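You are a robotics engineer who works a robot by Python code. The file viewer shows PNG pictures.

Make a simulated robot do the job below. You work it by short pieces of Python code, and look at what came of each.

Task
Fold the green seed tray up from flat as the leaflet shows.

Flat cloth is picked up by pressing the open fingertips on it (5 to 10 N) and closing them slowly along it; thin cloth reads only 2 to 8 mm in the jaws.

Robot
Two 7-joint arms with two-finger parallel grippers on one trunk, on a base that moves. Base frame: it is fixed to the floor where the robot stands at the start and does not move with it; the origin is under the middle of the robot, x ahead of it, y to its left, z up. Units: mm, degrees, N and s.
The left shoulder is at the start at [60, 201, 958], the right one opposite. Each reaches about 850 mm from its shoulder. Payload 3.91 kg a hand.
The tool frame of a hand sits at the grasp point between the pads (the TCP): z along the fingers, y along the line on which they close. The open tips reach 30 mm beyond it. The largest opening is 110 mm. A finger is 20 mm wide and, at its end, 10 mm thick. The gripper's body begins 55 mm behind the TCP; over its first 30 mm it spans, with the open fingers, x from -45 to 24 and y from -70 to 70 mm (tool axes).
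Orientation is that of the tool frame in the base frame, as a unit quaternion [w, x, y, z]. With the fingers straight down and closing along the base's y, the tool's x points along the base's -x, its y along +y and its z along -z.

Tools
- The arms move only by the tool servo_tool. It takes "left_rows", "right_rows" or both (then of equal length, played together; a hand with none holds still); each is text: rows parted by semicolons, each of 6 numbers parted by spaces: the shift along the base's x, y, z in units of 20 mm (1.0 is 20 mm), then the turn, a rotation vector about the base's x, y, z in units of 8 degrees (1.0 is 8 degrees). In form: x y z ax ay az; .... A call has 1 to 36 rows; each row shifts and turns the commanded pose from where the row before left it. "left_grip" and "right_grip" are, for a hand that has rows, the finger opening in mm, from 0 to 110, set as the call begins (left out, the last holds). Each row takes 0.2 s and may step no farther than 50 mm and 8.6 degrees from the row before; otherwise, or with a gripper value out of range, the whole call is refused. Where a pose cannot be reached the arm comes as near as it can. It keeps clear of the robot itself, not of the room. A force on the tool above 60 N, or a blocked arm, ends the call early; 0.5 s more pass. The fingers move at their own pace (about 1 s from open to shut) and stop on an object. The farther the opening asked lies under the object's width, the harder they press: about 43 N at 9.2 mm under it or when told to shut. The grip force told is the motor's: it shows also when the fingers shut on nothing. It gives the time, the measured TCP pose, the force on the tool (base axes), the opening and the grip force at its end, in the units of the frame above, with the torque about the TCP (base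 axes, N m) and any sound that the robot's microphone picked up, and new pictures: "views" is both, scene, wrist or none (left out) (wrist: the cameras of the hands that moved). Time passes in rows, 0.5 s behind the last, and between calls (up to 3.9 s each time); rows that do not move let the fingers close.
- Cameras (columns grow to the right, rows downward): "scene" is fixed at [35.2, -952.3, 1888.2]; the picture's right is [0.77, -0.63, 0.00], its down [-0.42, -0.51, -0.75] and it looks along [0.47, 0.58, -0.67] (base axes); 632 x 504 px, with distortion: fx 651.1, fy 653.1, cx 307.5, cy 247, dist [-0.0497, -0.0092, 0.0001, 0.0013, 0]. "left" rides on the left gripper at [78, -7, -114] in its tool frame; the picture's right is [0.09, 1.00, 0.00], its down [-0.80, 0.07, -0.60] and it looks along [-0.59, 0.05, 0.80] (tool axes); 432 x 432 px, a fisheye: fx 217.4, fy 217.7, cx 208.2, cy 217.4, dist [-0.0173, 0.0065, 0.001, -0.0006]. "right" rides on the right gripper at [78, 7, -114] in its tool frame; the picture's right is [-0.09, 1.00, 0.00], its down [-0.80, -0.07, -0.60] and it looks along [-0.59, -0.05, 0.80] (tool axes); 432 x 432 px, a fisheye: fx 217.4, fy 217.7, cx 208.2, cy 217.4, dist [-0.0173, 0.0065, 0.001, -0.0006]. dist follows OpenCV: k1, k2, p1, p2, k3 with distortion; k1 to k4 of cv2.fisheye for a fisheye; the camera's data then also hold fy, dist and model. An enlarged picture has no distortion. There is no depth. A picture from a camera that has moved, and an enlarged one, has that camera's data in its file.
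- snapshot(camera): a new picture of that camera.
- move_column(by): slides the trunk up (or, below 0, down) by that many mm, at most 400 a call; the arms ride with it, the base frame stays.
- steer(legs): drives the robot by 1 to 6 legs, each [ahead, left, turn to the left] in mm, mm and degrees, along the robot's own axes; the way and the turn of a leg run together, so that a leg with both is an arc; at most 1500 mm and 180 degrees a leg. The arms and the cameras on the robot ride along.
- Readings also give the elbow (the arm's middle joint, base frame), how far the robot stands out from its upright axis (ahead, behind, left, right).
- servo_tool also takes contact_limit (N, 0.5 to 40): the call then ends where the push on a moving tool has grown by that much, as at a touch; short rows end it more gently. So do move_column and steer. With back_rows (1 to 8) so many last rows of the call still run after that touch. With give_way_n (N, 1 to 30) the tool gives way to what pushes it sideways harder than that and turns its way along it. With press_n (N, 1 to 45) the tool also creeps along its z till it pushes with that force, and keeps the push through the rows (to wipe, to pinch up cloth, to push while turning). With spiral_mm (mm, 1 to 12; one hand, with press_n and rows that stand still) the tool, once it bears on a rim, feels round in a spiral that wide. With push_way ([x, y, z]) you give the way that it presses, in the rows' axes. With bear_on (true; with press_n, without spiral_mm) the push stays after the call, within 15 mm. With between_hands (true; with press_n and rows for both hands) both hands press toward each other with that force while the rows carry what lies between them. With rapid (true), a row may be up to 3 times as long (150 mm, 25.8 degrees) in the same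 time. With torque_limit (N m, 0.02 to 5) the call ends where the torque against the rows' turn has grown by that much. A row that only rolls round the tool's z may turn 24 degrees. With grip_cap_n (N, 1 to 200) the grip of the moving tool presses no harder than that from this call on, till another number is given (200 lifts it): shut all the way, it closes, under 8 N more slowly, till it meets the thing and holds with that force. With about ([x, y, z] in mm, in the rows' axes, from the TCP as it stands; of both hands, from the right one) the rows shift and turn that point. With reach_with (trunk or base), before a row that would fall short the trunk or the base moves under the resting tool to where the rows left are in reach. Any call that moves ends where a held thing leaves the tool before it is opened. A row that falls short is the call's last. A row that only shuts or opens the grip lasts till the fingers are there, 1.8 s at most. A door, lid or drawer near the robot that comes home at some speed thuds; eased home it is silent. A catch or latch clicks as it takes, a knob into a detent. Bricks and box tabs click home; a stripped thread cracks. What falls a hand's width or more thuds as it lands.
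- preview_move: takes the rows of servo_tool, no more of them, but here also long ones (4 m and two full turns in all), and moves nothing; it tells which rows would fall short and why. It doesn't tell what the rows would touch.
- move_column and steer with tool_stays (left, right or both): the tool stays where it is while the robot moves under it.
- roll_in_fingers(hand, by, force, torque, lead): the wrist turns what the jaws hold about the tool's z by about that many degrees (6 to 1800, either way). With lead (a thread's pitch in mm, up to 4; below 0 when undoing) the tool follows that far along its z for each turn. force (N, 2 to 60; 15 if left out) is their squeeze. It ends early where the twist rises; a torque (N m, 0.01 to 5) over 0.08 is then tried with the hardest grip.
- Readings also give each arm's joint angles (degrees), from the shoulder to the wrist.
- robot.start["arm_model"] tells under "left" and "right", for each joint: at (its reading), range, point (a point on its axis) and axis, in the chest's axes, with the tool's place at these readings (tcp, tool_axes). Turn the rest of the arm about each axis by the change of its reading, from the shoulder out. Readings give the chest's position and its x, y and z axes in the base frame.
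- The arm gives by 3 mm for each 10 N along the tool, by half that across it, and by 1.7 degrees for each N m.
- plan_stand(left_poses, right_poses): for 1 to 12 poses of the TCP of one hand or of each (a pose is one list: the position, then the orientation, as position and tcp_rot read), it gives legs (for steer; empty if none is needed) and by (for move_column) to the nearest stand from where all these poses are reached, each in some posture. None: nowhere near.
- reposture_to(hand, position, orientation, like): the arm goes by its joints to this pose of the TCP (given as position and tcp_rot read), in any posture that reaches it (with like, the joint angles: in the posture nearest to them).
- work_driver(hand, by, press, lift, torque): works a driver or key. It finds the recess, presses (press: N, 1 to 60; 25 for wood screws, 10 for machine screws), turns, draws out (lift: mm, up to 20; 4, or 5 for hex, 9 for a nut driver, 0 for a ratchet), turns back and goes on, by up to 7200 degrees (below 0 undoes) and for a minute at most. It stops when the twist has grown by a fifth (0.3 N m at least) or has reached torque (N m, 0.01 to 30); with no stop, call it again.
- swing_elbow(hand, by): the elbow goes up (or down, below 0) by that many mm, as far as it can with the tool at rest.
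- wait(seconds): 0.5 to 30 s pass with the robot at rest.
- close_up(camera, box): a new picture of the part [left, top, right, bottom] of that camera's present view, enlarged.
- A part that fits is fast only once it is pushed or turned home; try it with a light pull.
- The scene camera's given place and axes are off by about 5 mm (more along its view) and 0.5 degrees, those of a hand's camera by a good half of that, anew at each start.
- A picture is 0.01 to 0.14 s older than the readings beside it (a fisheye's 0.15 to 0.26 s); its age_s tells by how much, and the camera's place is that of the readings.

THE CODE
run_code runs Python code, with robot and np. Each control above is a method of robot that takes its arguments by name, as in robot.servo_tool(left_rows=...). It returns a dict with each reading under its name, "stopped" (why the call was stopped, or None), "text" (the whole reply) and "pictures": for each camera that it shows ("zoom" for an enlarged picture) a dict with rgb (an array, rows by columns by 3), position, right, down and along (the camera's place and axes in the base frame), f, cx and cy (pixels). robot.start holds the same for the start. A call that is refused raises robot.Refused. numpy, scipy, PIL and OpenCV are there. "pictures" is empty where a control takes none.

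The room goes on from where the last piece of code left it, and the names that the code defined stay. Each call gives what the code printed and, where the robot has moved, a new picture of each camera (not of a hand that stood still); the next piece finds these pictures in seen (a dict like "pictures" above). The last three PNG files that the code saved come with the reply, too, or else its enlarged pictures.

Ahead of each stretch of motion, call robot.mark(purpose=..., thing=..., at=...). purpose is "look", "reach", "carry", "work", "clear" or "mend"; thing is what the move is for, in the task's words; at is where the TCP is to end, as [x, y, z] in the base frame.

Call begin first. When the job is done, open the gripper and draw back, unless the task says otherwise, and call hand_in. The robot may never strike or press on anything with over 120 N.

Request:
begin()

```text
The code runs in /workdir/runs/start0.
time: 0.0
left_position: [410.4, 174.0, 1195.4]
left_tcp_rot: [-0.001, 0.0, 1.0, 0.0]
left_ft_force: [0.4, -0.4, 0.0]
left_ft_torque: [0.02, -0.02, 0.02]
left_gripper_width: 110.0
left_gripper_force: 0.0
left_joint angles: [-26.6, 15.5, 0.7, 59.3, -19.6, 113.3, 20.7]
left_elbow: [141.5, 272.1, 1280.8]
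right_position: [358.1, -121.9, 1108.7]
right_tcp_rot: [-0.001, 0.0, 1.0, 0.001]
right_ft_force: [-0.4, -0.6, -0.5]
right_ft_torque: [-0.03, -0.01, -0.01]
right_gripper_width: 110.3
right_gripper_force: 0.1
right_joint angles: [-23.9, 7.7, 11.1, 87.7, -17.9, 96.3, 34.9]
right_elbow: [100.6, -301.9, 1281.3]
trunk travel left (down, up): [-402.0, 188.0]
robot x, y, heading: [3.0, -2.9, -0.0]
stands out: [460.0, 287.0, 350.0, 376.0]
chest position: [0.6, 0.1, 957.5]
chest axes: [[1.0, 0.0, -0.0014], [0.0, 1.0, 0.0], [0.0014, 0.0, 1.0]]
at 0 s; pictures: scene, right, left
```

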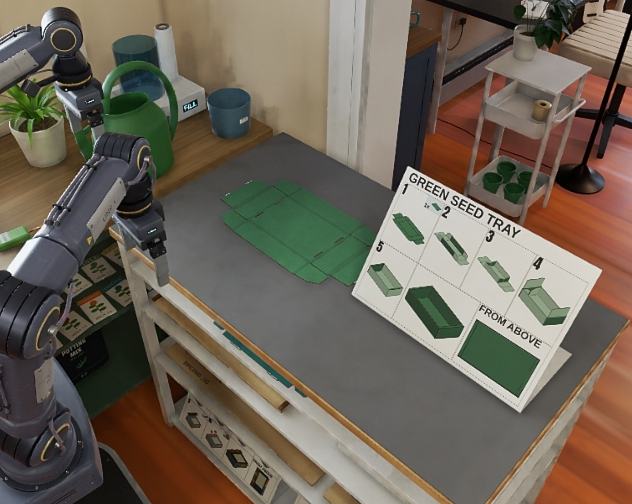

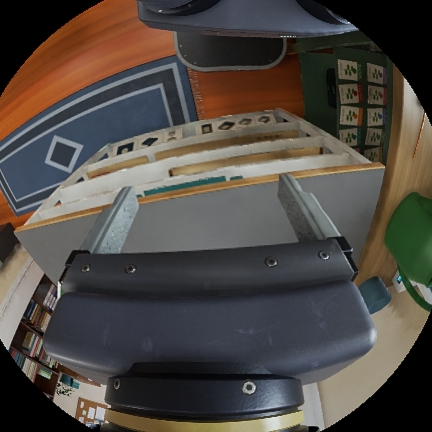

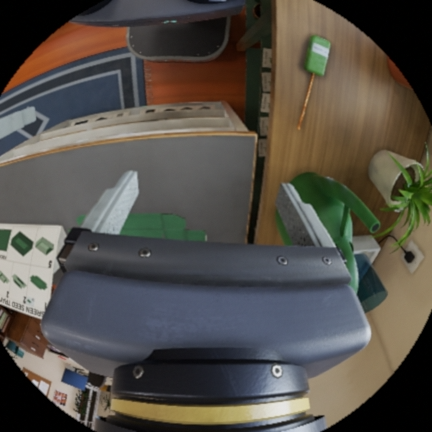

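```python
from PIL import Image
r=robot.close_up(camera="scene", box=[345,155,610,420]); Image.fromarray(r['pictures']['zoom']['rgb']).save('a.png')
r=robot.close_up(camera="scene", box=[210,160,390,300]); Image.fromarray(r['pictures']['zoom']['rgb']).save('b.png')
print(r['text']); print({k:v for k,v in r['pictures']['zoom'].items() if k!='rgb'}, r['pictures']['zoom']['rgb'].shape)
print(robot.start.keys()); print(robot.start['arm_model'])
```

```text
3.50 times; it has an f, cx and cy of its own
{'position': array([  35.2, -952.3, 1888.2]), 'right': array([ 0.773 , -0.6344,  0.    ]), 'down': array([-0.4224, -0.5146, -0.7461]), 'along': array([ 0.4734,  0.5767, -0.6658]), 'f': 2281.8, 'cx': 342.6, 'cy': 311.7, 'age_s': 0.108} (504, 632, 3)
dict_keys(['stopped', 'text', 'time', 'left_position', 'left_tcp_rot', 'left_ft_force', 'left_ft_torque', 'left_gripper_width', 'left_gripper_force', 'left_joint angles', 'left_elbow', 'right_position', 'right_tcp_rot', 'right_ft_force', 'right_ft_torque', 'right_gripper_width', 'right_gripper_force', 'right_joint angles', 'right_elbow', 'trunk travel left (down, up)', 'robot x, y, heading', 'stands out', 'chest position', 'chest axes', 'pictures', 'arm_model'])
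{'left': {'at': [-26.59, 15.54, 0.68, 59.34, -19.6, 113.32, 20.75], 'range': [[-129.0, 129.0], [-84.0, 118.0], [-147.0, 147.0], [2.0, 152.0], [-164.0, 164.0], [-115.0, 115.0], [-172.0, 172.0]], 'point': [[58.9, 146.2, -150.9], [58.7, 201.4, 0.3], [82.9, 223.5, 96.3], [139.2, 275.0, 320.2], [224.9, 242.5, 359.9], [407.0, 173.5, 444.2], [407.1, 173.5, 374.2]], 'axis': [[-0.0013, 0.3429, 0.9394], [0.4481, 0.84, -0.306], [-0.2383, -0.2177, -0.9465], [0.4584, 0.834, -0.3072], [-0.8581, 0.3252, -0.3975], [0.3541, 0.9352, 0.0007], [-0.0018, 0.0, 1.0]], 'slides': [False, False, False, False, False, False, False], 'tcp': [407.3, 173.5, 239.2], 'tool_axes': [[-1.0, -0.0001, -0.0018], [-0.0001, 1.0, 0.0], [0.0018, 0.0, -1.0]]}, 'right': {'at': [-23.93, 7.67, 11.12, 87.69, -17.89, 96.35, 34.92], 'range': [[-129.0, 129.0], [-84.0, 118.0], [-147.0, 147.0], [2.0, 152.0], [-164.0, 164.0], [-115.0, 115.0], [-172.0, 172.0]], 'point': [[58.9, -146.2, -150.9], [58.7, -201.4, 0.3], [70.9, -230.7, 96.6], [99.5, -299.1, 321.3], [180.8, -242.3, 332.5], [353.7, -121.6, 356.2], [353.8, -121.6, 286.2]], 'axis': [[0.0013, 0.3429, -0.9394], [-0.4061, 0.8586, 0.3129], [0.1207, -0.289, 0.9497], [-0.5731, 0.7609, 0.3044], [0.8148, 0.5689, 0.112], [-0.5724, 0.82, -0.001], [0.0017, 0.0, -1.0]], 'slides': [False, False, False, False, False, False, False], 'tcp': [354.0, -121.6, 151.2], 'tool_axes': [[-1.0, 0.0, -0.0017], [0.0, 1.0, 0.0], [0.0017, 0.0, -1.0]]}}
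at 0 s; pictures: a.png, b.png
```

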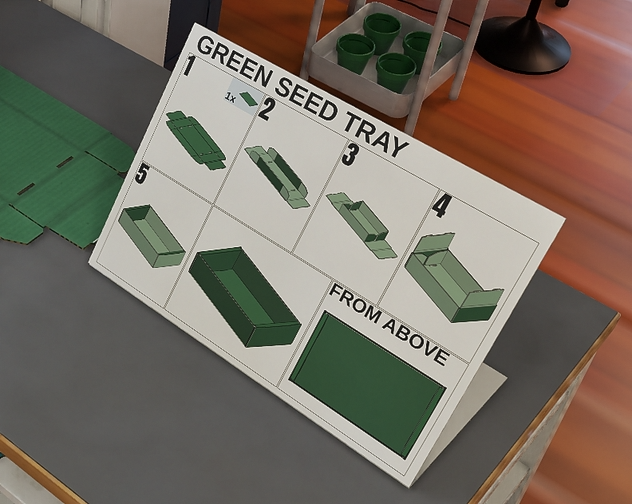

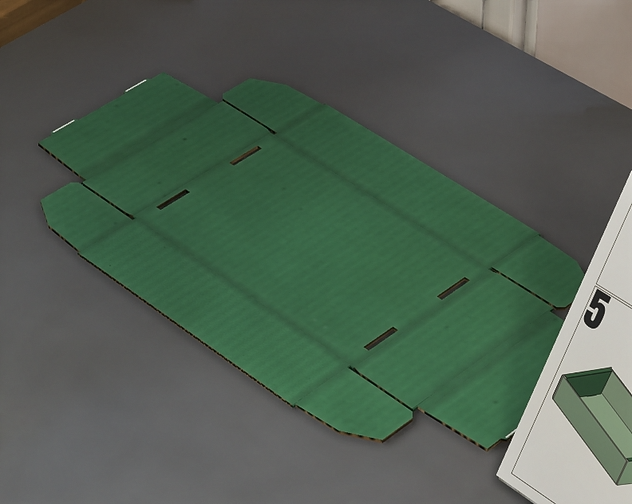

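```python
def zoom(cam,box,name=None):
    r=robot.close_up(camera=cam, box=box); p=r['pictures']['zoom']
    if name: Image.fromarray(p['rgb']).save(name)
    return p
ps=[zoom('scene',b)['rgb'] for b in ([380,200,440,250],[420,222,480,272],[465,245,525,295],[510,270,580,330],[360,255,420,305],[398,280,472,345])]
print([p.shape for p in ps])
Image.fromarray(np.hstack(ps[:2])).save('a.png');Image.fromarray(np.hstack(ps[2:4])).save('b.png');Image.fromarray(np.hstack(ps[4:])).save('c.png')
```

```text
[(504, 632, 3), (504, 632, 3), (504, 632, 3), (504, 632, 3), (504, 632, 3), (504, 632, 3)]
at 0 s; pictures: a.png, b.png, c.png
```

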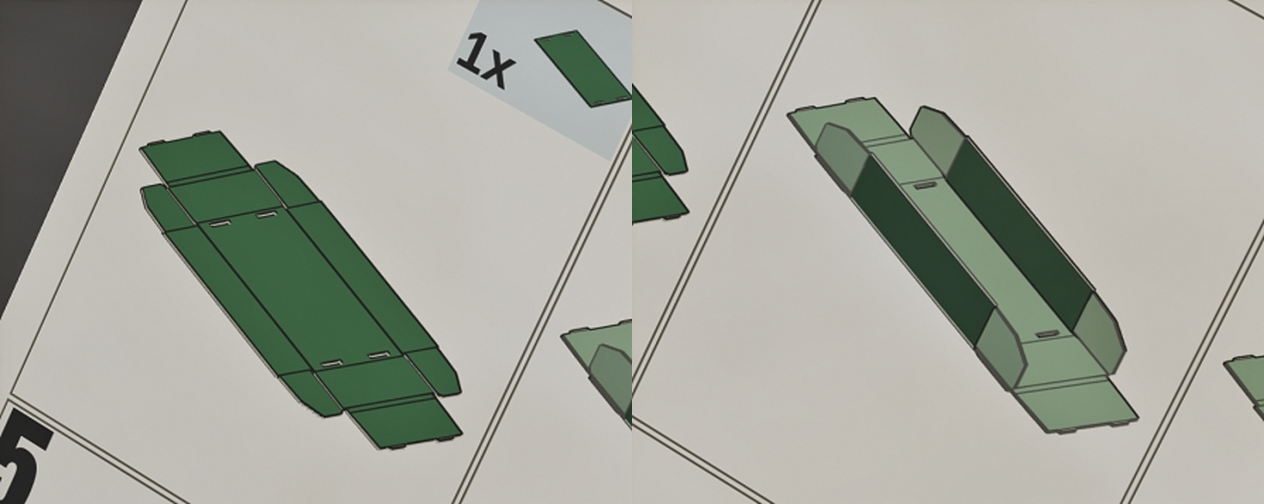

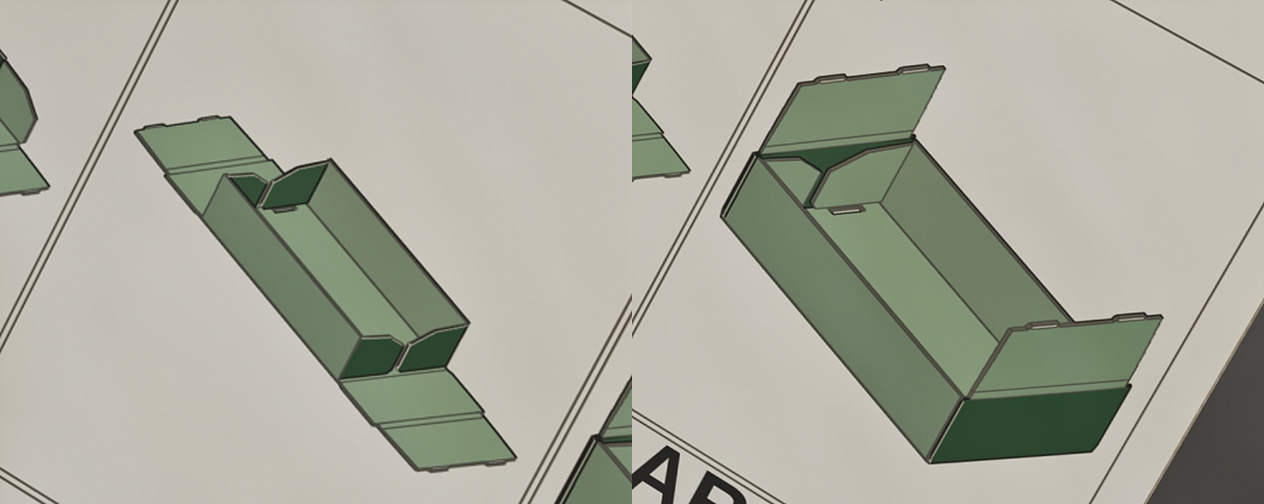

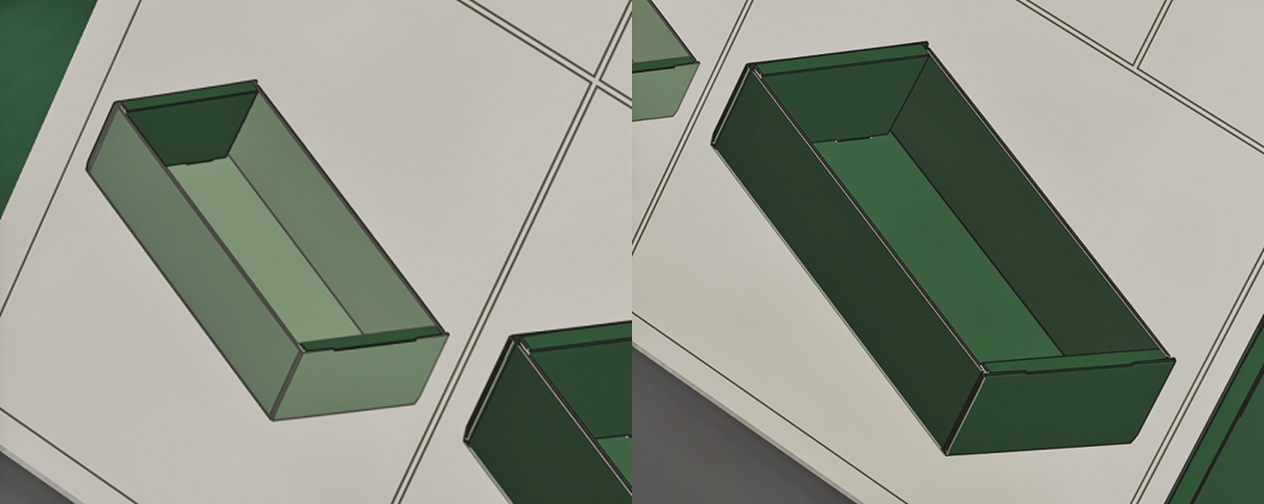

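```python
import cv2
P0=robot.start['pictures']
for k in P0: print(k,{a:b for a,b in P0[k].items() if a!='rgb'})
zl=zoom('left',[60,110,280,270],'a.png')
zr=zoom('right',[260,110,420,250],'b.png')
zs=zoom('scene',[90,115,330,305],'c.png')
for p in (zl,zr,zs): print({a:b for a,b in p.items() if a!='rgb'},p['rgb'].shape)
```

```text
scene {'position': array([  35.2, -952.3, 1888.2]), 'right': array([ 0.773 , -0.6344,  0.    ]), 'down': array([-0.4224, -0.5146, -0.7461]), 'along': array([ 0.4734,  0.5767, -0.6658]), 'f': 651.1, 'cx': 307.5, 'cy': 247.0, 'fy': 653.1, 'dist': array([-0.0497, -0.0092,  0.0001,  0.0013,  0.    ]), 'model': 'radial', 'age_s': 0.108}
right {'position': array([ 280.1, -115.1, 1220. ]), 'right': array([0.0901, 0.9959, 0.0015]), 'down': array([ 0.8008, -0.0733,  0.5945]), 'along': array([ 0.5922, -0.0523, -0.8041]), 'f': 217.4, 'cx': 208.2, 'cy': 217.4, 'fy': 217.7, 'dist': array([-0.0173,  0.0065,  0.001 , -0.0006]), 'model': 'fisheye', 'age_s': 0.186}
left {'position': array([ 332.5,  166.6, 1309.2]), 'right': array([-0.0889,  0.996 ,  0.001 ]), 'down': array([0.8023, 0.0711, 0.5927]), 'along': array([ 0.5902,  0.0534, -0.8054]), 'f': 217.4, 'cx': 208.2, 'cy': 217.4, 'fy': 217.7, 'dist': array([-0.0173,  0.0065,  0.001 , -0.0006]), 'model': 'fisheye', 'age_s': 0.169}
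{'position': array([ 332.5,  166.6, 1309.2]), 'right': array([-0.0889,  0.996 ,  0.001 ]), 'down': array([0.8023, 0.0711, 0.5927]), 'along': array([ 0.5902,  0.0534, -0.8054]), 'f': 332.6, 'cx': 306.0, 'cy': 277.0, 'age_s': 0.169} (432, 432, 3)
{'position': array([ 280.1, -115.1, 1220. ]), 'right': array([0.0901, 0.9959, 0.0015]), 'down': array([ 0.8008, -0.0733,  0.5945]), 'along': array([ 0.5922, -0.0523, -0.8041]), 'f': 283.1, 'cx': -69.6, 'cy': 309.6, 'age_s': 0.186} (432, 432, 3)
{'position': array([  35.2, -952.3, 1888.2]), 'right': array([ 0.773 , -0.6344,  0.    ]), 'down': array([-0.4224, -0.5146, -0.7461]), 'along': array([ 0.4734,  0.5767, -0.6658]), 'f': 1699.9, 'cx': 573.2, 'cy': 349.4, 'age_s': 0.108} (504, 632, 3)
at 0 s; pictures: a.png, b.png, c.png
```

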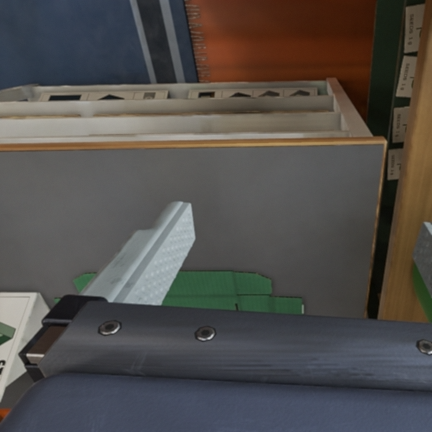

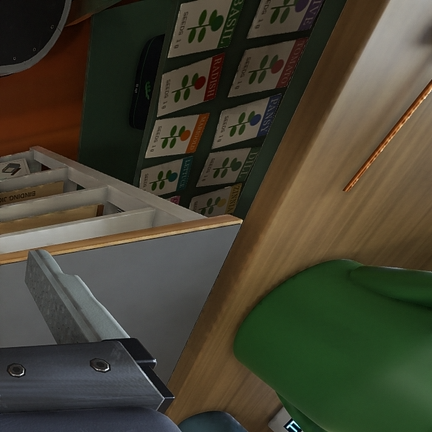

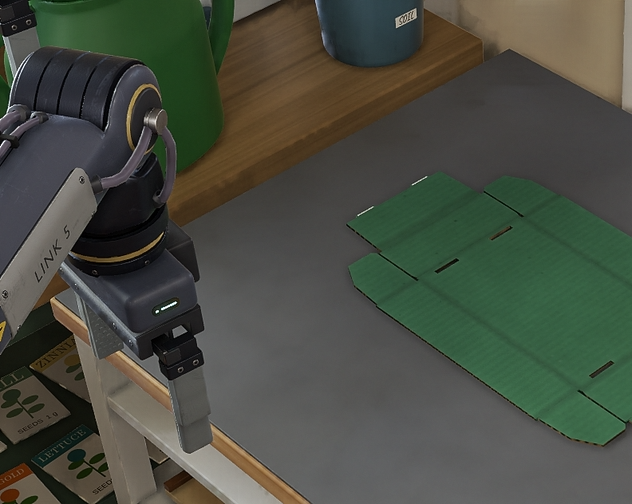

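```python
def ray(p,u,v):
    if 'model' in p:
        K=np.array([[p['f'],0,p['cx']],[0,p['fy'],p['cy']],[0,0,1.]])
        pt=np.array([[[u,v]]],float)
        q=(cv2.fisheye.undistortPoints(pt,K,np.array(p['dist'])) if p['model']=='fisheye' else cv2.undistortPoints(pt,K,np.array(p['dist'])))[0,0]
    else: q=((u-p['cx'])/p['f'],(v-p['cy'])/p['f'])
    d=p['along']+q[0]*p['right']+q[1]*p['down']; return np.array(p['position'],float),d/np.linalg.norm(d)
def tri(obs):
    A=np.zeros((3,3));b=np.zeros(3);R=[ray(*o) for o in obs]
    for o,d in R:
        M=np.eye(3)-np.outer(d,d);A+=M;b+=M@o
    x=np.linalg.solve(A,b); return x.round(1),[round(float(np.linalg.norm(np.cross(x-o,d))),1) for o,d in R]
def onz(p,u,v,z):
    o,d=ray(p,u,v); return o+d*(z-o[2])/d[2]
def proj(p,X):
    X=np.atleast_2d(X)-p['position']; c=np.stack([X@p['right'],X@p['down'],X@p['along']],1)
    if 'model' in p:
        K=np.array([[p['f'],0,p['cx']],[0,p['fy'],p['cy']],[0,0,1.]])
        if p['model']=='fisheye': return cv2.fisheye.projectPoints(c[None],np.zeros(3),np.zeros(3),K,np.array(p['dist']))[0][0]
        return cv2.projectPoints(c,np.zeros(3),np.zeros(3),K,np.array(p['dist']))[0][:,0]
    return np.stack([p['cx']+p['f']*c[:,0]/c[:,2],p['cy']+p['f']*c[:,1]/c[:,2]],1)
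print(tri([(zl,387,140),(zr,243,220),(zs,51,297)]))
print(tri([(zl,303,298),(zs,346,224)]))
print(tri([(zl,272,281),(zs,349,267)]))
print(tri([(zl,258,273),(zs,354,286)]))
print(tri([(zl,73,279),(zs,625,429)]))
print(tri([(zl,86,272),(zs,604,443)]))
z1=zoom('scene',[215,170,305,245],'a.png')
z2=zoom('scene',[285,215,385,295],'b.png')
z3=zoom('left',[60,190,220,250],'c.png')
```

```text
(array([431.2, 275.7, 873.4]), [1.6, 12.4, 11.1])
(array([690.8, 194.1, 884.9]), [3.0, 3.0])
(array([659.6, 141.3, 882.6]), [1.4, 1.4])
(array([649. , 118.4, 879. ]), [2.0, 2.0])
(array([ 707.8, -188.4,  874.2]), [14.8, 14.8])
(array([ 699.8, -174.2,  856.5]), [10.7, 10.7])
at 0 s; pictures: a.png, b.png, c.png
```

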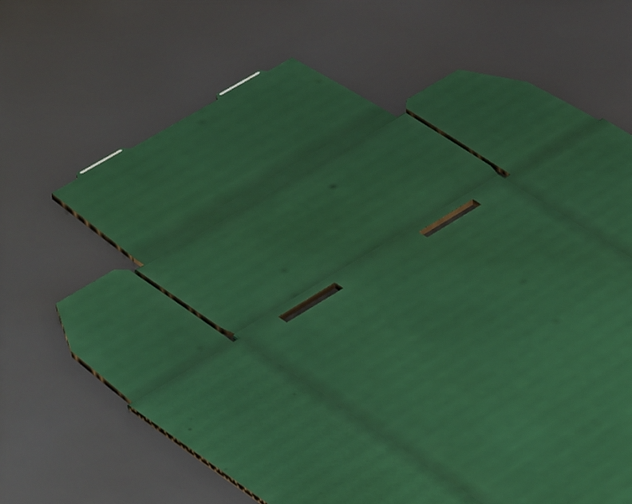

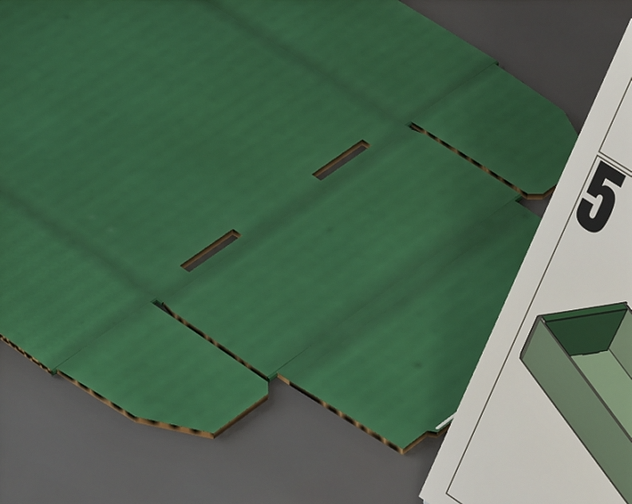

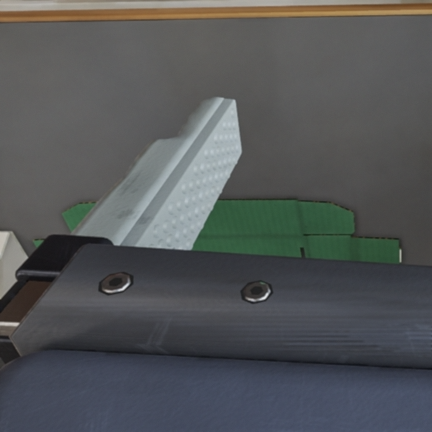

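```python
print(tri([(z3,400,239),(z1,52,194)]),tri([(z3,354,211),(z1,55,303)]),tri([(z3,332,203),(z1,73,353)]),tri([(z3,299,200),(z1,129,404)]),tri([(z3,62,212),(z2,213,433)]),tri([(z3,78,204),(z2,137,416)]))
def top(p,z,x0,x1,y0,y1,s=2,grid=50):
    # image: up=+x, left=+y
    xs=np.arange(x1,x0,-1/s); ys=np.arange(y1,y0,-1/s)
    X,Y=np.meshgrid(xs,ys,indexing='ij')
    uv=proj(p,np.stack([X.ravel(),Y.ravel(),np.full(X.size,z)],1)).astype(np.float32)
    im=cv2.remap(p['rgb'],uv[:,0].reshape(X.shape),uv[:,1].reshape(X.shape),cv2.INTER_CUBIC)
    im=np.ascontiguousarray(im)
    if grid:
        ov=im.copy()
        for x in range(int(np.ceil(x0/grid))*grid,int(x1),grid):
            r=int((x1-x)*s); cv2.line(ov,(0,r),(im.shape[1],r),(255,255,0),1); cv2.putText(im,str(x),(2,r-2),0,0.4,(255,255,0)); cv2.putText(ov,str(x),(2,r-2),0,0.4,(255,255,0))
        for y in range(int(np.ceil(y0/grid))*grid,int(y1),grid):
            c=int((y1-y)*s); cv2.line(ov,(c,0),(c,im.shape[0]),(255,255,0),1); cv2.putText(im,str(y),(c+2,12),0,0.4,(255,255,0)); cv2.putText(ov,str(y),(c+2,12),0,0.4,(255,255,0))
        im=cv2.addWeighted(im,0.75,ov,0.25,0)
    return im
zb=zoom('scene',[210,160,390,300])
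Image.fromarray(top(zb,883,600,950,-300,250,2)).save('a.png')
Image.fromarray(top(P0['scene'],880,350,1150,-850,450,0.8,100)).save('b.png')
for n,p,pts in (('z1',z1,[(52,194),(291,58),(143,263),(400,117),(235,339),(507,176),(129,404),(73,353),(55,303),(114,269),(407,99),(462,69),(526,80),(602,118),(279,318),(285,322),(343,288),(337,283),(419,232),(425,237),(481,204),(474,199),(80,173),(122,150),(220,94),(260,71)]),('z2',z2,[(156,301),(409,124),(52,372),(137,416),(213,433),(268,394),(402,449),(277,375),(517,201),(497,63),(180,267),(187,272),(241,235),(234,229),(312,175),(319,180),(370,145),(363,139)])):
    for u,v in pts: print(n,(u,v),onz(p,u,v,883).round(1))
```

```text
(array([690.7, 193.6, 884.9]), [3.5, 3.5]) (array([656.4, 140.4, 883.8]), [3.3, 3.3]) (array([648.4, 116.2, 881.1]), [2.2, 2.2]) (array([648.2,  80.7, 880.3]), [2.3, 2.3]) (array([ 694.8, -184.5,  873.3]), [3.6, 3.6]) (array([ 679.6, -161.9,  874.8]), [2.8, 2.8])
z1 (52, 194) [696.1 198.8 883. ]
z1 (291, 58) [816.7 212.3 883. ]
z1 (143, 263) [698.8 142.7 883. ]
z1 (400, 117) [826.4 154.5 883. ]
z1 (235, 339) [699.4  85.2 883. ]
z1 (507, 176) [835.1  99.1 883. ]
z1 (129, 404) [649.2  79.5 883. ]
z1 (73, 353) [649.8 115.7 883. ]
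z1 (55, 303) [660.7 143.7 883. ]
z1 (114, 269) [688.6 146.6 883. ]
z1 (407, 99) [835.5 162.1 883. ]
z1 (462, 69) [863.9 164.2 883. ]
z1 (526, 80) [878.6 142.7 883. ]
z1 (602, 118) [885.9 104.8 883. ]
z1 (279, 318) [718.7  84.9 883. ]
z1 (285, 322) [719.1  81.6 883. ]
z1 (343, 288) [747.1  84.1 883. ]
z1 (337, 283) [747.1  87.9 883. ]
z1 (419, 232) [788.7  92.9 883. ]
z1 (425, 237) [788.6  89.1 883. ]
z1 (481, 204) [816.9  91.7 883. ]
z1 (474, 199) [816.8  95.8 883. ]
z1 (80, 173) [711.6 202.9 883. ]
z1 (122, 150) [732.  204.8 883. ]
z1 (220, 94) [781.6 210.5 883. ]
z1 (260, 71) [802.3 213.  883. ]
z2 (156, 301) [ 719.9 -126.   883. ]
z2 (409, 124) [ 855.  -111.3  883. ]
z2 (52, 372) [ 668.5 -131.   883. ]
z2 (137, 416) [ 677.7 -166.8  883. ]
z2 (213, 433) [ 692.7 -189.9  883. ]
z2 (268, 394) [ 719.9 -187.4  883. ]
z2 (402, 449) [ 737.9 -237.1  883. ]
z2 (277, 375) [ 728.6 -182.2  883. ]
z2 (517, 201) [ 856.5 -168.7  883. ]
z2 (497, 63) [ 904.9 -106.1  883. ]
z2 (180, 267) [ 738.  -117.7  883. ]
z2 (187, 272) [ 738.3 -121.3  883. ]
z2 (241, 235) [ 766.2 -118.5  883. ]
z2 (234, 229) [ 766.3 -114.4  883. ]
z2 (312, 175) [ 807.8 -110.1  883. ]
z2 (319, 180) [ 808.  -113.8  883. ]
z2 (370, 145) [ 835.7 -111.   883. ]
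z2 (363, 139) [ 836.  -106.8  883. ]
at 0 s; pictures: a.png, b.png
```

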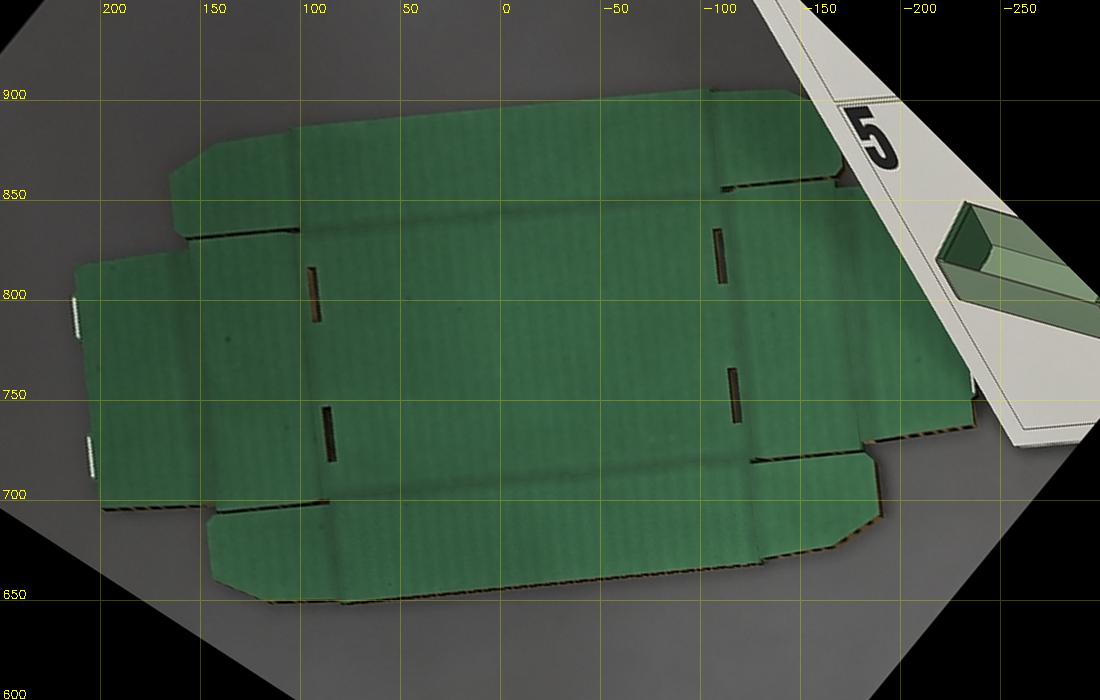

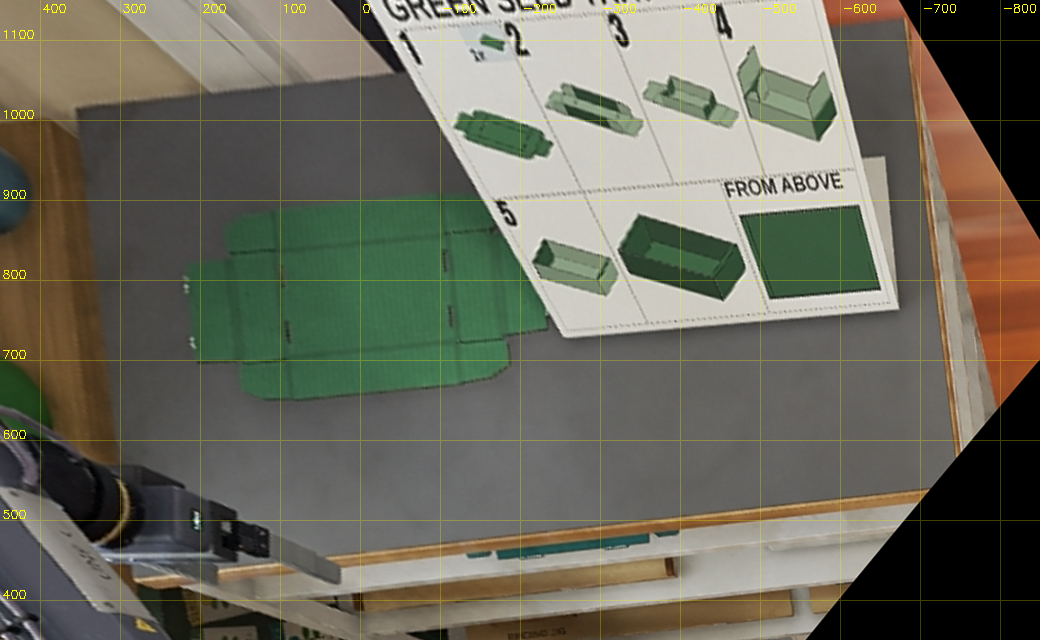

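```python
g1=zoom('scene',[95,190,205,295],'a.png')
g2=zoom('scene',[35,50,135,150],'b.png')
g3=zoom('right',[60,130,360,300],'c.png')
for z in (0,150,250,300): print(z,onz(P0['right'],230,70,z).round(0),onz(P0['left'],180,60,z).round(0))
print(tri([(P0['right'],283,62),(P0['left'],222,55)]),tri([(P0['right'],183,63),(P0['left'],135,55)]))
# leaflet
for uv in ((352,292),(521,412),(571,353)): print(onz(P0['scene'],*uv,880).round(0))
for z in (1050,1100,1120,1150): print(z,onz(P0['scene'],408,166,z).round(0),onz(P0['scene'],602,268,z).round(0))
for uv in ((283,132),(631,322),(109,229),(450,500)): print('table',onz(P0['scene'],*uv,880).round(0))
```

```text
0 [233.   6.   0.] [218.  -1.   0.]
150 [239.  -9. 150.] [232.  18. 150.]
250 [243. -19. 250.] [240.  31. 250.]
300 [245. -24. 300.] [245.  38. 300.]
(array([200.6, 218.6, 237.9]), [0.6, 0.6]) (array([ 188.4, -223.1,  131.2]), [6.4, 6.4])
[ 734. -252.  880.]
[ 767. -674.  880.]
[ 956. -653.  880.]
1050 [ 979. -159. 1050.] [1022. -624. 1050.]
1100 [ 923. -206. 1100.] [ 963. -643. 1100.]
1120 [ 900. -225. 1120.] [ 940. -651. 1120.]
1150 [ 866. -253. 1150.] [ 904. -663. 1150.]
table [1014.  353.  880.]
table [1124. -687.  880.]
table [423. 275. 880.]
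table [ 539. -705.  880.]
at 0 s; pictures: a.png, b.png, c.png
```

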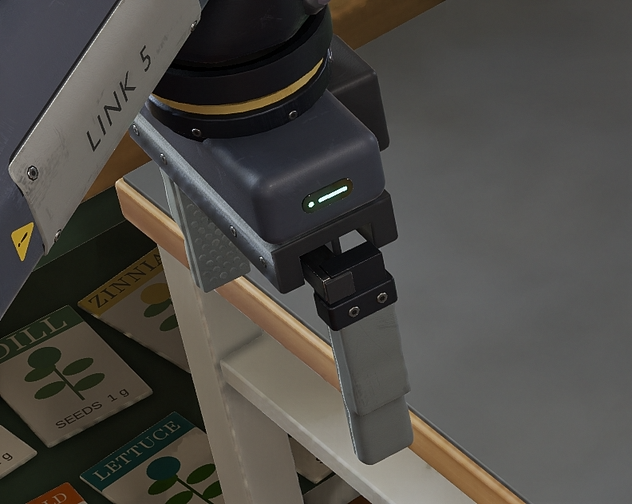

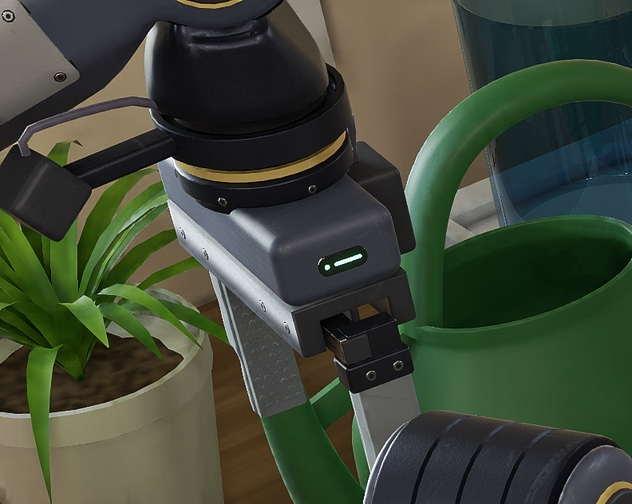

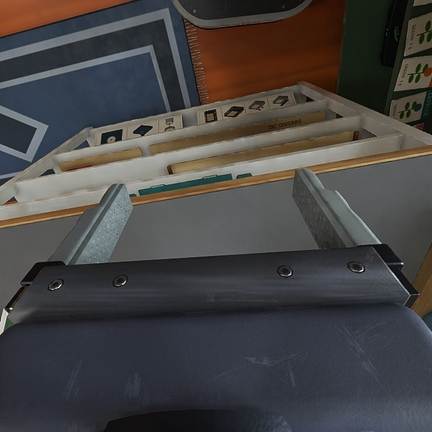

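```python
from scipy.spatial.transform import Rotation as Rot
f1=zoom('right',[90,175,160,255]); f2=zoom('right',[265,165,345,245]); f3=zoom('scene',[140,245,185,290])
Image.fromarray(np.hstack([cv2.resize(f1['rgb'],None,fx=1.5,fy=1.5),cv2.resize(f2['rgb'],None,fx=1.5,fy=1.5)])).save('a.png')
Image.fromarray(f3['rgb']).save('b.png')
def q2R(q): return Rot.from_quat([q[1],q[2],q[3],q[0]])
def R2q(R):
    q=R.as_quat(); return [q[3],q[0],q[1],q[2]]
S=robot.start
Rr=q2R(S['right_tcp_rot']); pr=np.array(S['right_position'])
for f,sg in ((f1,-1),(f2,1)):
    for t in ([10,55,30],[-10,55,30],[10,65,30],[10,55,0],[10,65,0]):
        print(sg,t,(proj(f,pr+Rr.apply([t[0],sg*t[1],t[2]]))*1.5).round(0))
print(robot.preview_move(left_rows="15 -7 -14 0 0 0")['text'])
print(robot.preview_move(right_rows="12 4 -10 0 0 11")['text'])
```

```text
-1 [10, 55, 30] [[430.  95.]]
-1 [-10, 55, 30] [[485. 260.]]
-1 [10, 65, 30] [[333. 103.]]
-1 [10, 55, 0] [[330. 259.]]
-1 [10, 65, 0] [[216. 268.]]
1 [10, 55, 30] [[119. 124.]]
1 [-10, 55, 30] [[ 99. 277.]]
1 [10, 65, 30] [[209. 117.]]
1 [10, 55, 0] [[209. 257.]]
1 [10, 65, 0] [[317. 249.]]
left hand would fall short: row 1 (row 1: joint 4 at its end (1 is at the shoulder); short by 71.0 mm and 0.0 degrees; no clear posture reaches the last pose from here; it does with the base 100.0 mm ahead and 0.0 to the left; it does with the tool turned by [0.0, -30.0, 0.0] degrees about the base axes; with reach_with the robot looks for a place from which the rows are in reach)
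every row is in reach
at 0 s; pictures: scene, a.png, b.png
```

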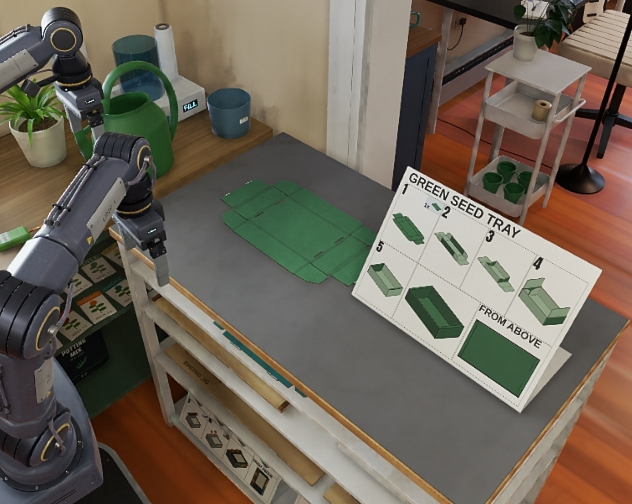

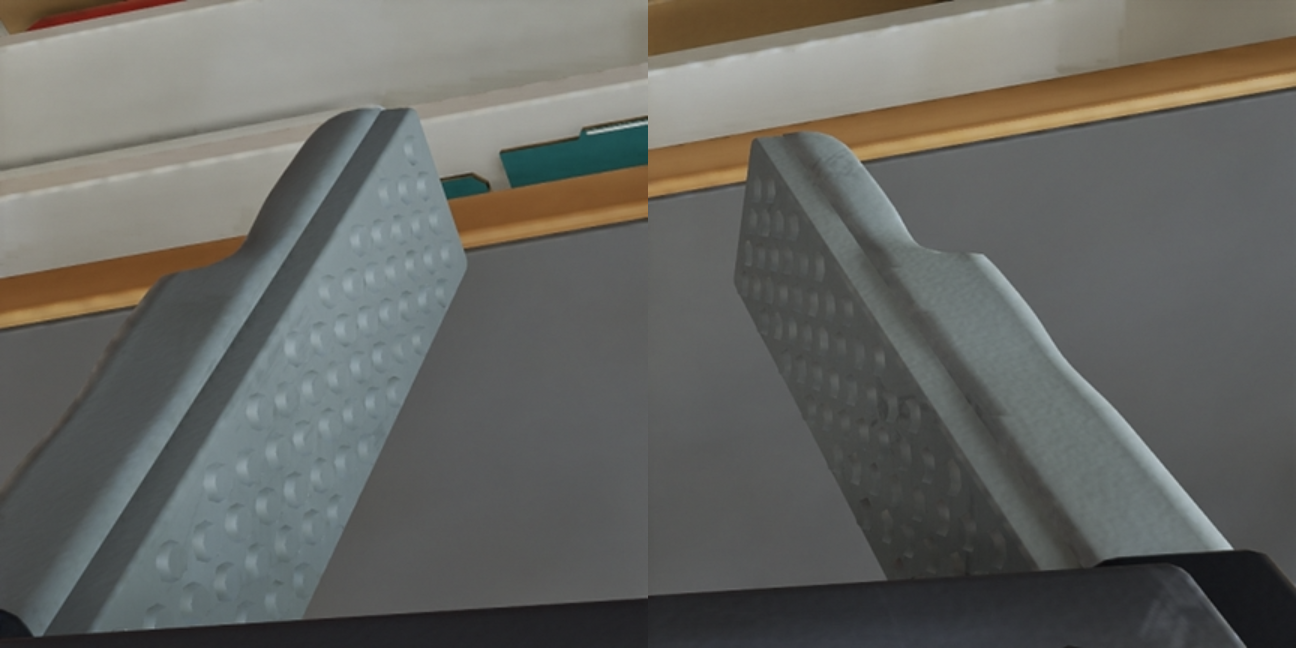

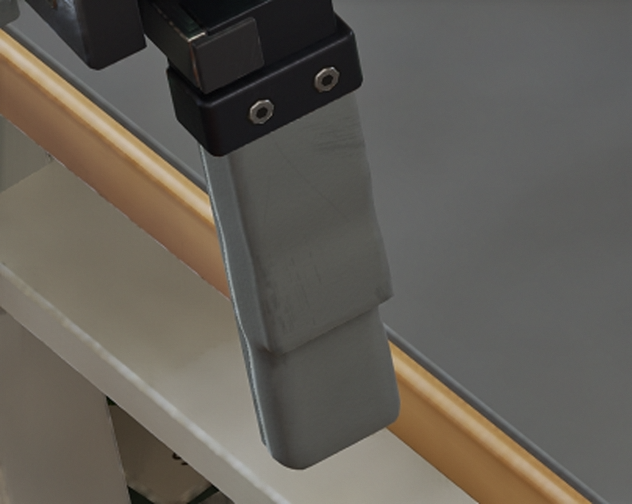

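```python
from scipy.spatial.transform import Slerp
ST=dict(robot.start)
def upd(r,show=True):
    for k,v in r.items():
        if k!='pictures': ST[k]=v
    if show:
        for h in ('left','right'):
            print(h[0].upper(),ST[h+'_position'],'F',ST[h+'_ft_force'],'w',ST[h+'_gripper_width'],ST[h+'_gripper_force'])
        extra=[l for l in r['text'].split('\n') if not l.startswith(('left_','right_','trunk','robot x','stands','chest'))]
        print('  stopped:',r['stopped'],'|',' | '.join(extra))
    return r
def pose(h): return np.array(ST[h+'_position'],float),q2R(ST[h+'_tcp_rot'])
def rows_from(p0,R0,poses):
    out=[]
    for p,R in poses:
        out.append(np.r_[(p-p0)/20,(R*R0.inv()).as_rotvec(degrees=True)/8]); p0,R0=p,R
    return out
def txt(rows): return '; '.join(' '.join('%.4f'%x for x in r) for r in rows)
def plan(start,wps,v=150,w=32,n=None,rnd=15):
    # smooth path through waypoints [(p,R)], returns poses per 0.2 s row
    P=[start]+list(wps)
    T=np.r_[0,np.cumsum([max(np.linalg.norm(b[0]-a[0])/v,np.degrees((b[1]*a[1].inv()).magnitude())/w,1e-3) for a,b in zip(P,P[1:])])]
    if n is None: n=max(2,int(np.ceil(T[-1]/0.2))+1)
    sp=np.ones(n)
    if n>3: sp[0]=sp[-1]=0.5
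    t=np.cumsum(sp)/sp.sum()*T[-1]; t[-1]=T[-1]
    sl=Slerp(T,Rot.concatenate([q[1] for q in P])); X=np.array([q[0] for q in P])
    out=[]
    for ti in t:
        hw=min(rnd/v,ti,T[-1]-ti); tt=np.linspace(ti-hw,ti+hw,9)
        out.append((np.array([np.interp(tt,T,X[:,k]).mean() for k in range(3)]),sl(min(ti,T[-1]))))
    return out
print('can',tri([(P0['left'],312,205),(P0['scene'],130,105)]),onz(P0['scene'],150,172,900).round(0))
print('bench edge',[onz(P0['scene'],*uv,900).round(0) for uv in ((272,130),(165,178),(0,275))])
robot.mark(purpose="reach",thing="green seed tray",at=[540,174,1195])
r=upd(robot.steer(legs=[[130,0,0]])); print(r['text'])
```

```text
can (array([ 492.5,  289. , 1144.3]), [54.9, 54.9]) [605. 395. 900.]
bench edge [array([977., 355., 900.]), array([622., 346., 900.]), array([155., 262., 900.])]
L [541.0, 174.0, 1194.4] F [0.9, 0.3, 0.5] w 110.0 0.0
R [488.7, -121.2, 1107.8] F [0.5, -0.3, 0.0] w 110.3 0.0
  stopped: None | time: 1.6
time: 1.6
left_position: [541.0, 174.0, 1194.4]
left_tcp_rot: [-0.002, -0.001, 1.0, 0.0]
left_ft_force: [0.9, 0.3, 0.5]
left_ft_torque: [-0.01, 0.0, -0.01]
left_gripper_width: 110.0
left_gripper_force: 0.0
left_joint angles: [-26.6, 15.6, 0.7, 59.3, -19.6, 113.4, 20.8]
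left_elbow: [272.7, 273.1, 1276.7]
right_position: [488.7, -121.2, 1107.8]
right_tcp_rot: [-0.002, -0.001, 1.0, 0.001]
right_ft_force: [0.5, -0.3, 0.0]
right_ft_torque: [0.0, -0.02, -0.02]
right_gripper_width: 110.3
right_gripper_force: 0.0
right_joint angles: [-23.9, 7.7, 11.1, 87.7, -17.9, 96.4, 34.9]
right_elbow: [233.1, -298.5, 1281.2]
trunk travel left (down, up): [-402.0, 188.0]
robot x, y, heading: [130.8, -2.5, 0.2]
stands out: [460.0, 287.0, 350.0, 376.0]
chest position: [133.2, -0.4, 957.0]
chest axes: [[1.0, 0.0014, -0.0017], [-0.0014, 1.0, 0.0], [0.0017, 0.0, 1.0]]
at 2 s; pictures: scene, right, left
```

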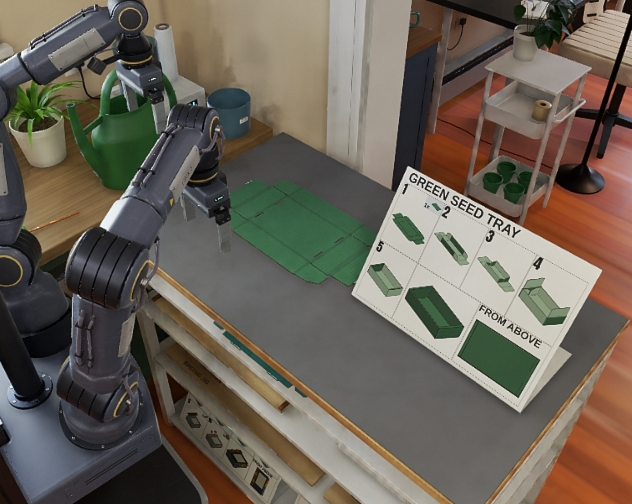

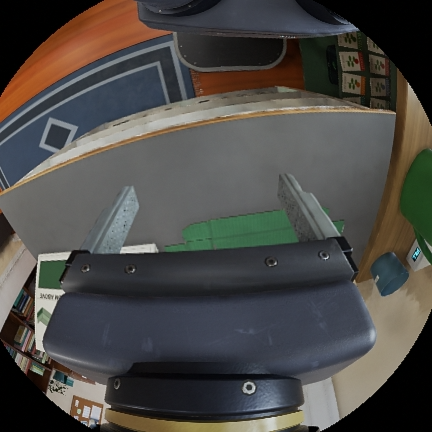

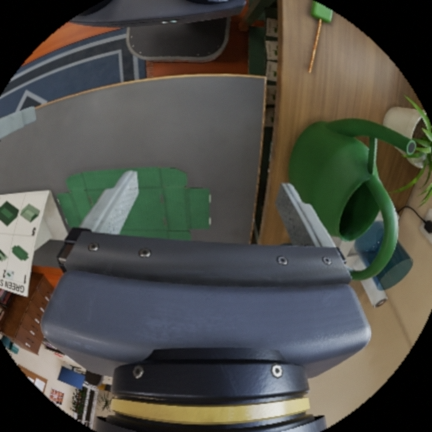

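```python
ZZ=np.array([0,0,1.])
def axes(deg):
    a=np.radians(deg); return np.array([-np.sin(a),np.cos(a),0]),np.array([np.cos(a),np.sin(a),0])
U,V=axes(5.7)
def Rxz(x,z):
    z=z/np.linalg.norm(z); x=x-z*(x@z); x/=np.linalg.norm(x); return Rot.from_matrix(np.stack([x,np.cross(z,x),z],1))
def rot(ax,deg): return Rot.from_rotvec(np.array(ax,float)*np.radians(deg))
def at(pt,R,off): return (np.array(pt,float)-R.apply(off),R)
a=zoom('left',[50,150,230,250]); b=zoom('right',[150,180,360,270])
Image.fromarray(cv2.resize(a['rgb'],None,fx=2,fy=2)).save('a.png');Image.fromarray(cv2.resize(b['rgb'],None,fx=2,fy=2)).save('b.png')
C=np.array([777.3,-13.2,883.])
RLh=rot(V,-25)*Rxz(U,-ZZ); print(RLh.as_matrix().round(2))
tgt=at(C+40*U+25*ZZ,RLh,[10,0,30]); print(tgt[0])
pl=plan(pose('left'),[tgt],v=180,w=36)
print(len(pl),robot.preview_move(left_rows=txt(rows_from(*pose('left'),pl+[(tgt[0]-30*ZZ,RLh),(tgt[0]-30*ZZ-170*V,RLh)])))['text'])
```

```text
[[-0.09  1.    0.04]
 [ 0.9   0.1  -0.42]
 [-0.42  0.   -0.91]]
[772.96812244  30.19981634 939.41541623]
14 every row is in reach
at 2 s; pictures: scene, a.png, b.png
```

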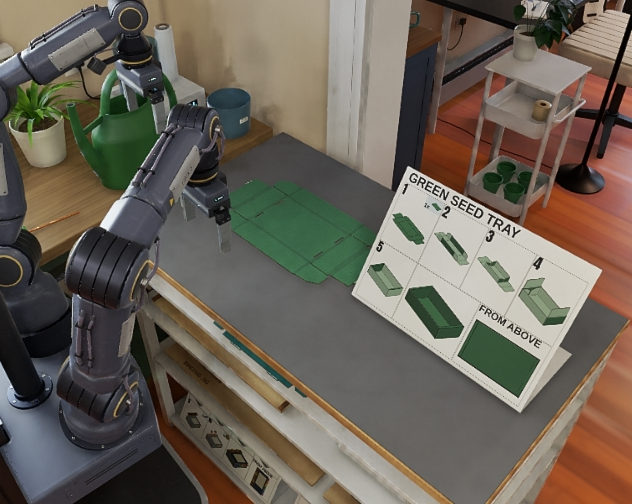

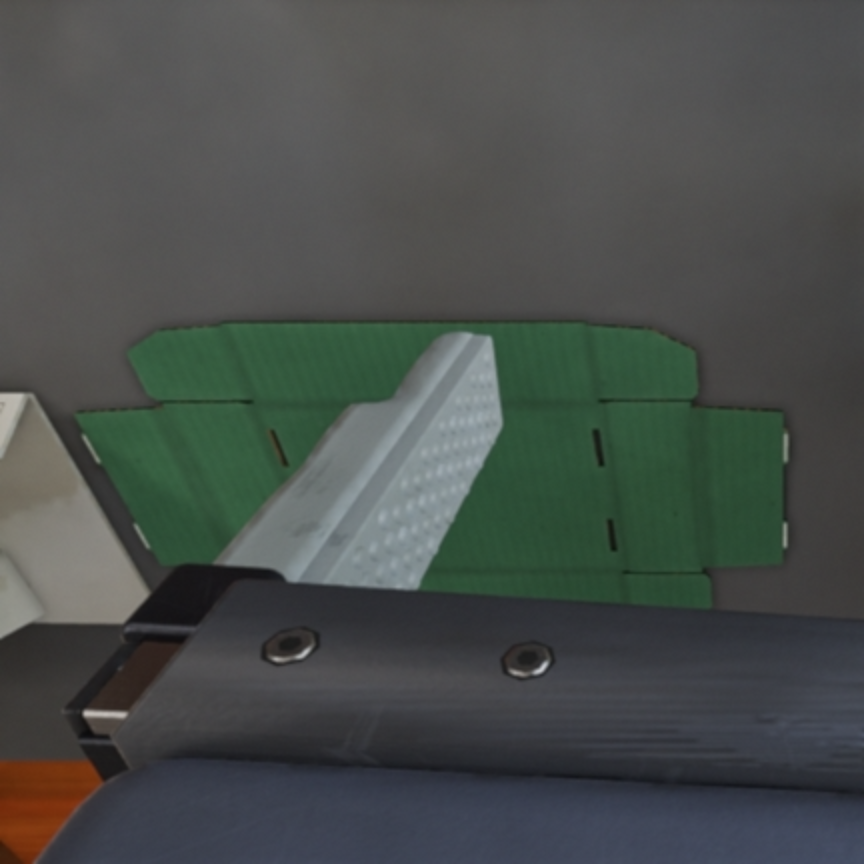

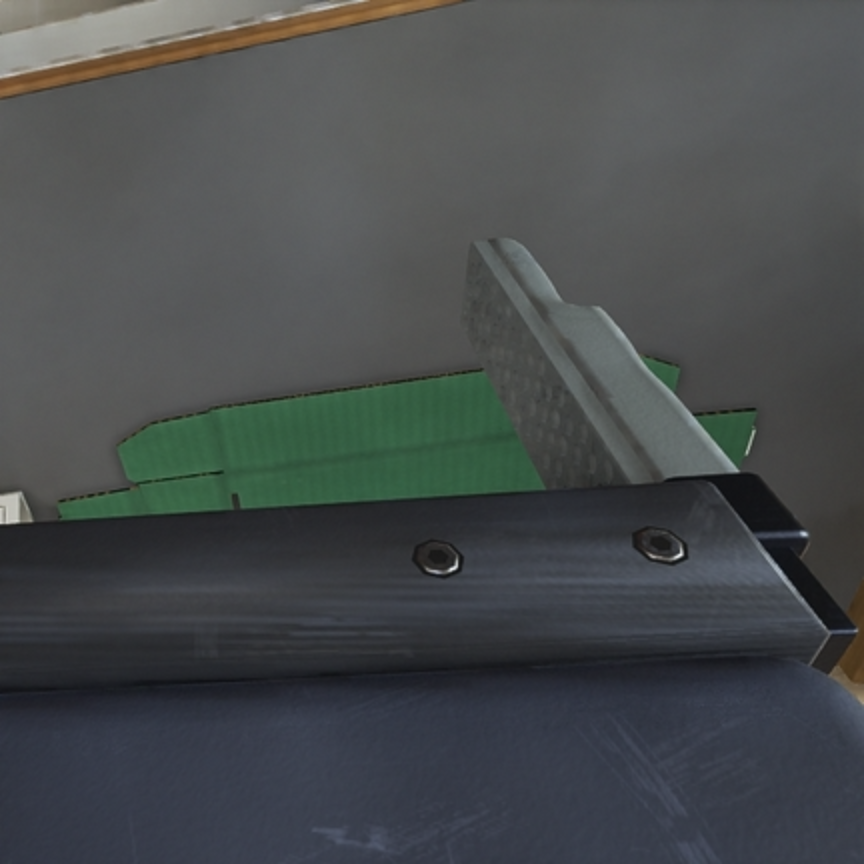

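```python
print(tri([(a,785/2,412/2),(b,757/2,411/2),(z1,52,194)]),tri([(a,75/2,414/2),(b,58/2,503/2),(z2,402,449)]))
CMD={h:pose(h) for h in ('left','right')}
def run(L=None,R=None,show=True,**kw):
    if L is not None and R is not None:
        n=max(len(L),len(R)); L=list(L)+[L[-1]]*(n-len(L)); R=list(R)+[R[-1]]*(n-len(R))
    if L is not None: kw['left_rows']=txt(rows_from(*CMD['left'],L))
    if R is not None: kw['right_rows']=txt(rows_from(*CMD['right'],R))
    r=upd(robot.servo_tool(**kw),show)
    for h,X in (('left',L),('right',R)):
        if X is None: continue
        p,Rm=pose(h)
        if show: print('  ',h,'off aim',(p-X[-1][0]).round(1),(Rm*X[-1][1].inv()).as_rotvec(degrees=True).round(1),'elbow',ST[h+'_elbow'],'q',ST[h+'_joint angles'])
        CMD[h]=(p,Rm) if (r['stopped'] or 'press_n' in kw or 'give_way_n' in kw) else X[-1]
    return r
def prev(L=None,R=None):
    kw={}
    if L is not None and R is not None:
        n=max(len(L),len(R)); L=list(L)+[L[-1]]*(n-len(L)); R=list(R)+[R[-1]]*(n-len(R))
    if L is not None: kw['left_rows']=txt(rows_from(*CMD['left'],L))
    if R is not None: kw['right_rows']=txt(rows_from(*CMD['right'],R))
    t=robot.preview_move(**kw)['text']; print(t); return t.startswith('every row')
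def mark(pu,th,p): robot.mark(purpose=pu,thing=th,at=[float(round(x,1)) for x in p])
tgt=at(C+40*U+17*ZZ,RLh,[10,0,30])
mark('reach','green seed tray',tgt[0]-17*ZZ)
r=run(L=plan(CMD['left'],[tgt],v=180,w=36),left_grip=32)
```

```text
(array([698.3, 188.6, 880.1]), [3.6, 12.8, 9.9]) (array([ 741.3, -235.1,  874.4]), [4.5, 6.4, 3.5])
L [772.2, 28.8, 933.5] F [-0.8, 0.1, 0.2] w 32.3 0.0
R [487.7, -121.7, 1107.9] F [0.4, -0.1, -0.2] w 110.3 0.1
  stopped: None | time: 5.8 | left joints allow a turn about the tool's z of: [110.0, -260.0]
   left off aim [-0.8 -1.4  2.1] [-0.1  0.1  0.2] elbow [472.9, 233.0, 1142.9] q [-6.7, 57.3, 18.3, 45.5, -11.7, 75.0, -65.7]
at 6 s; pictures: scene, left
```

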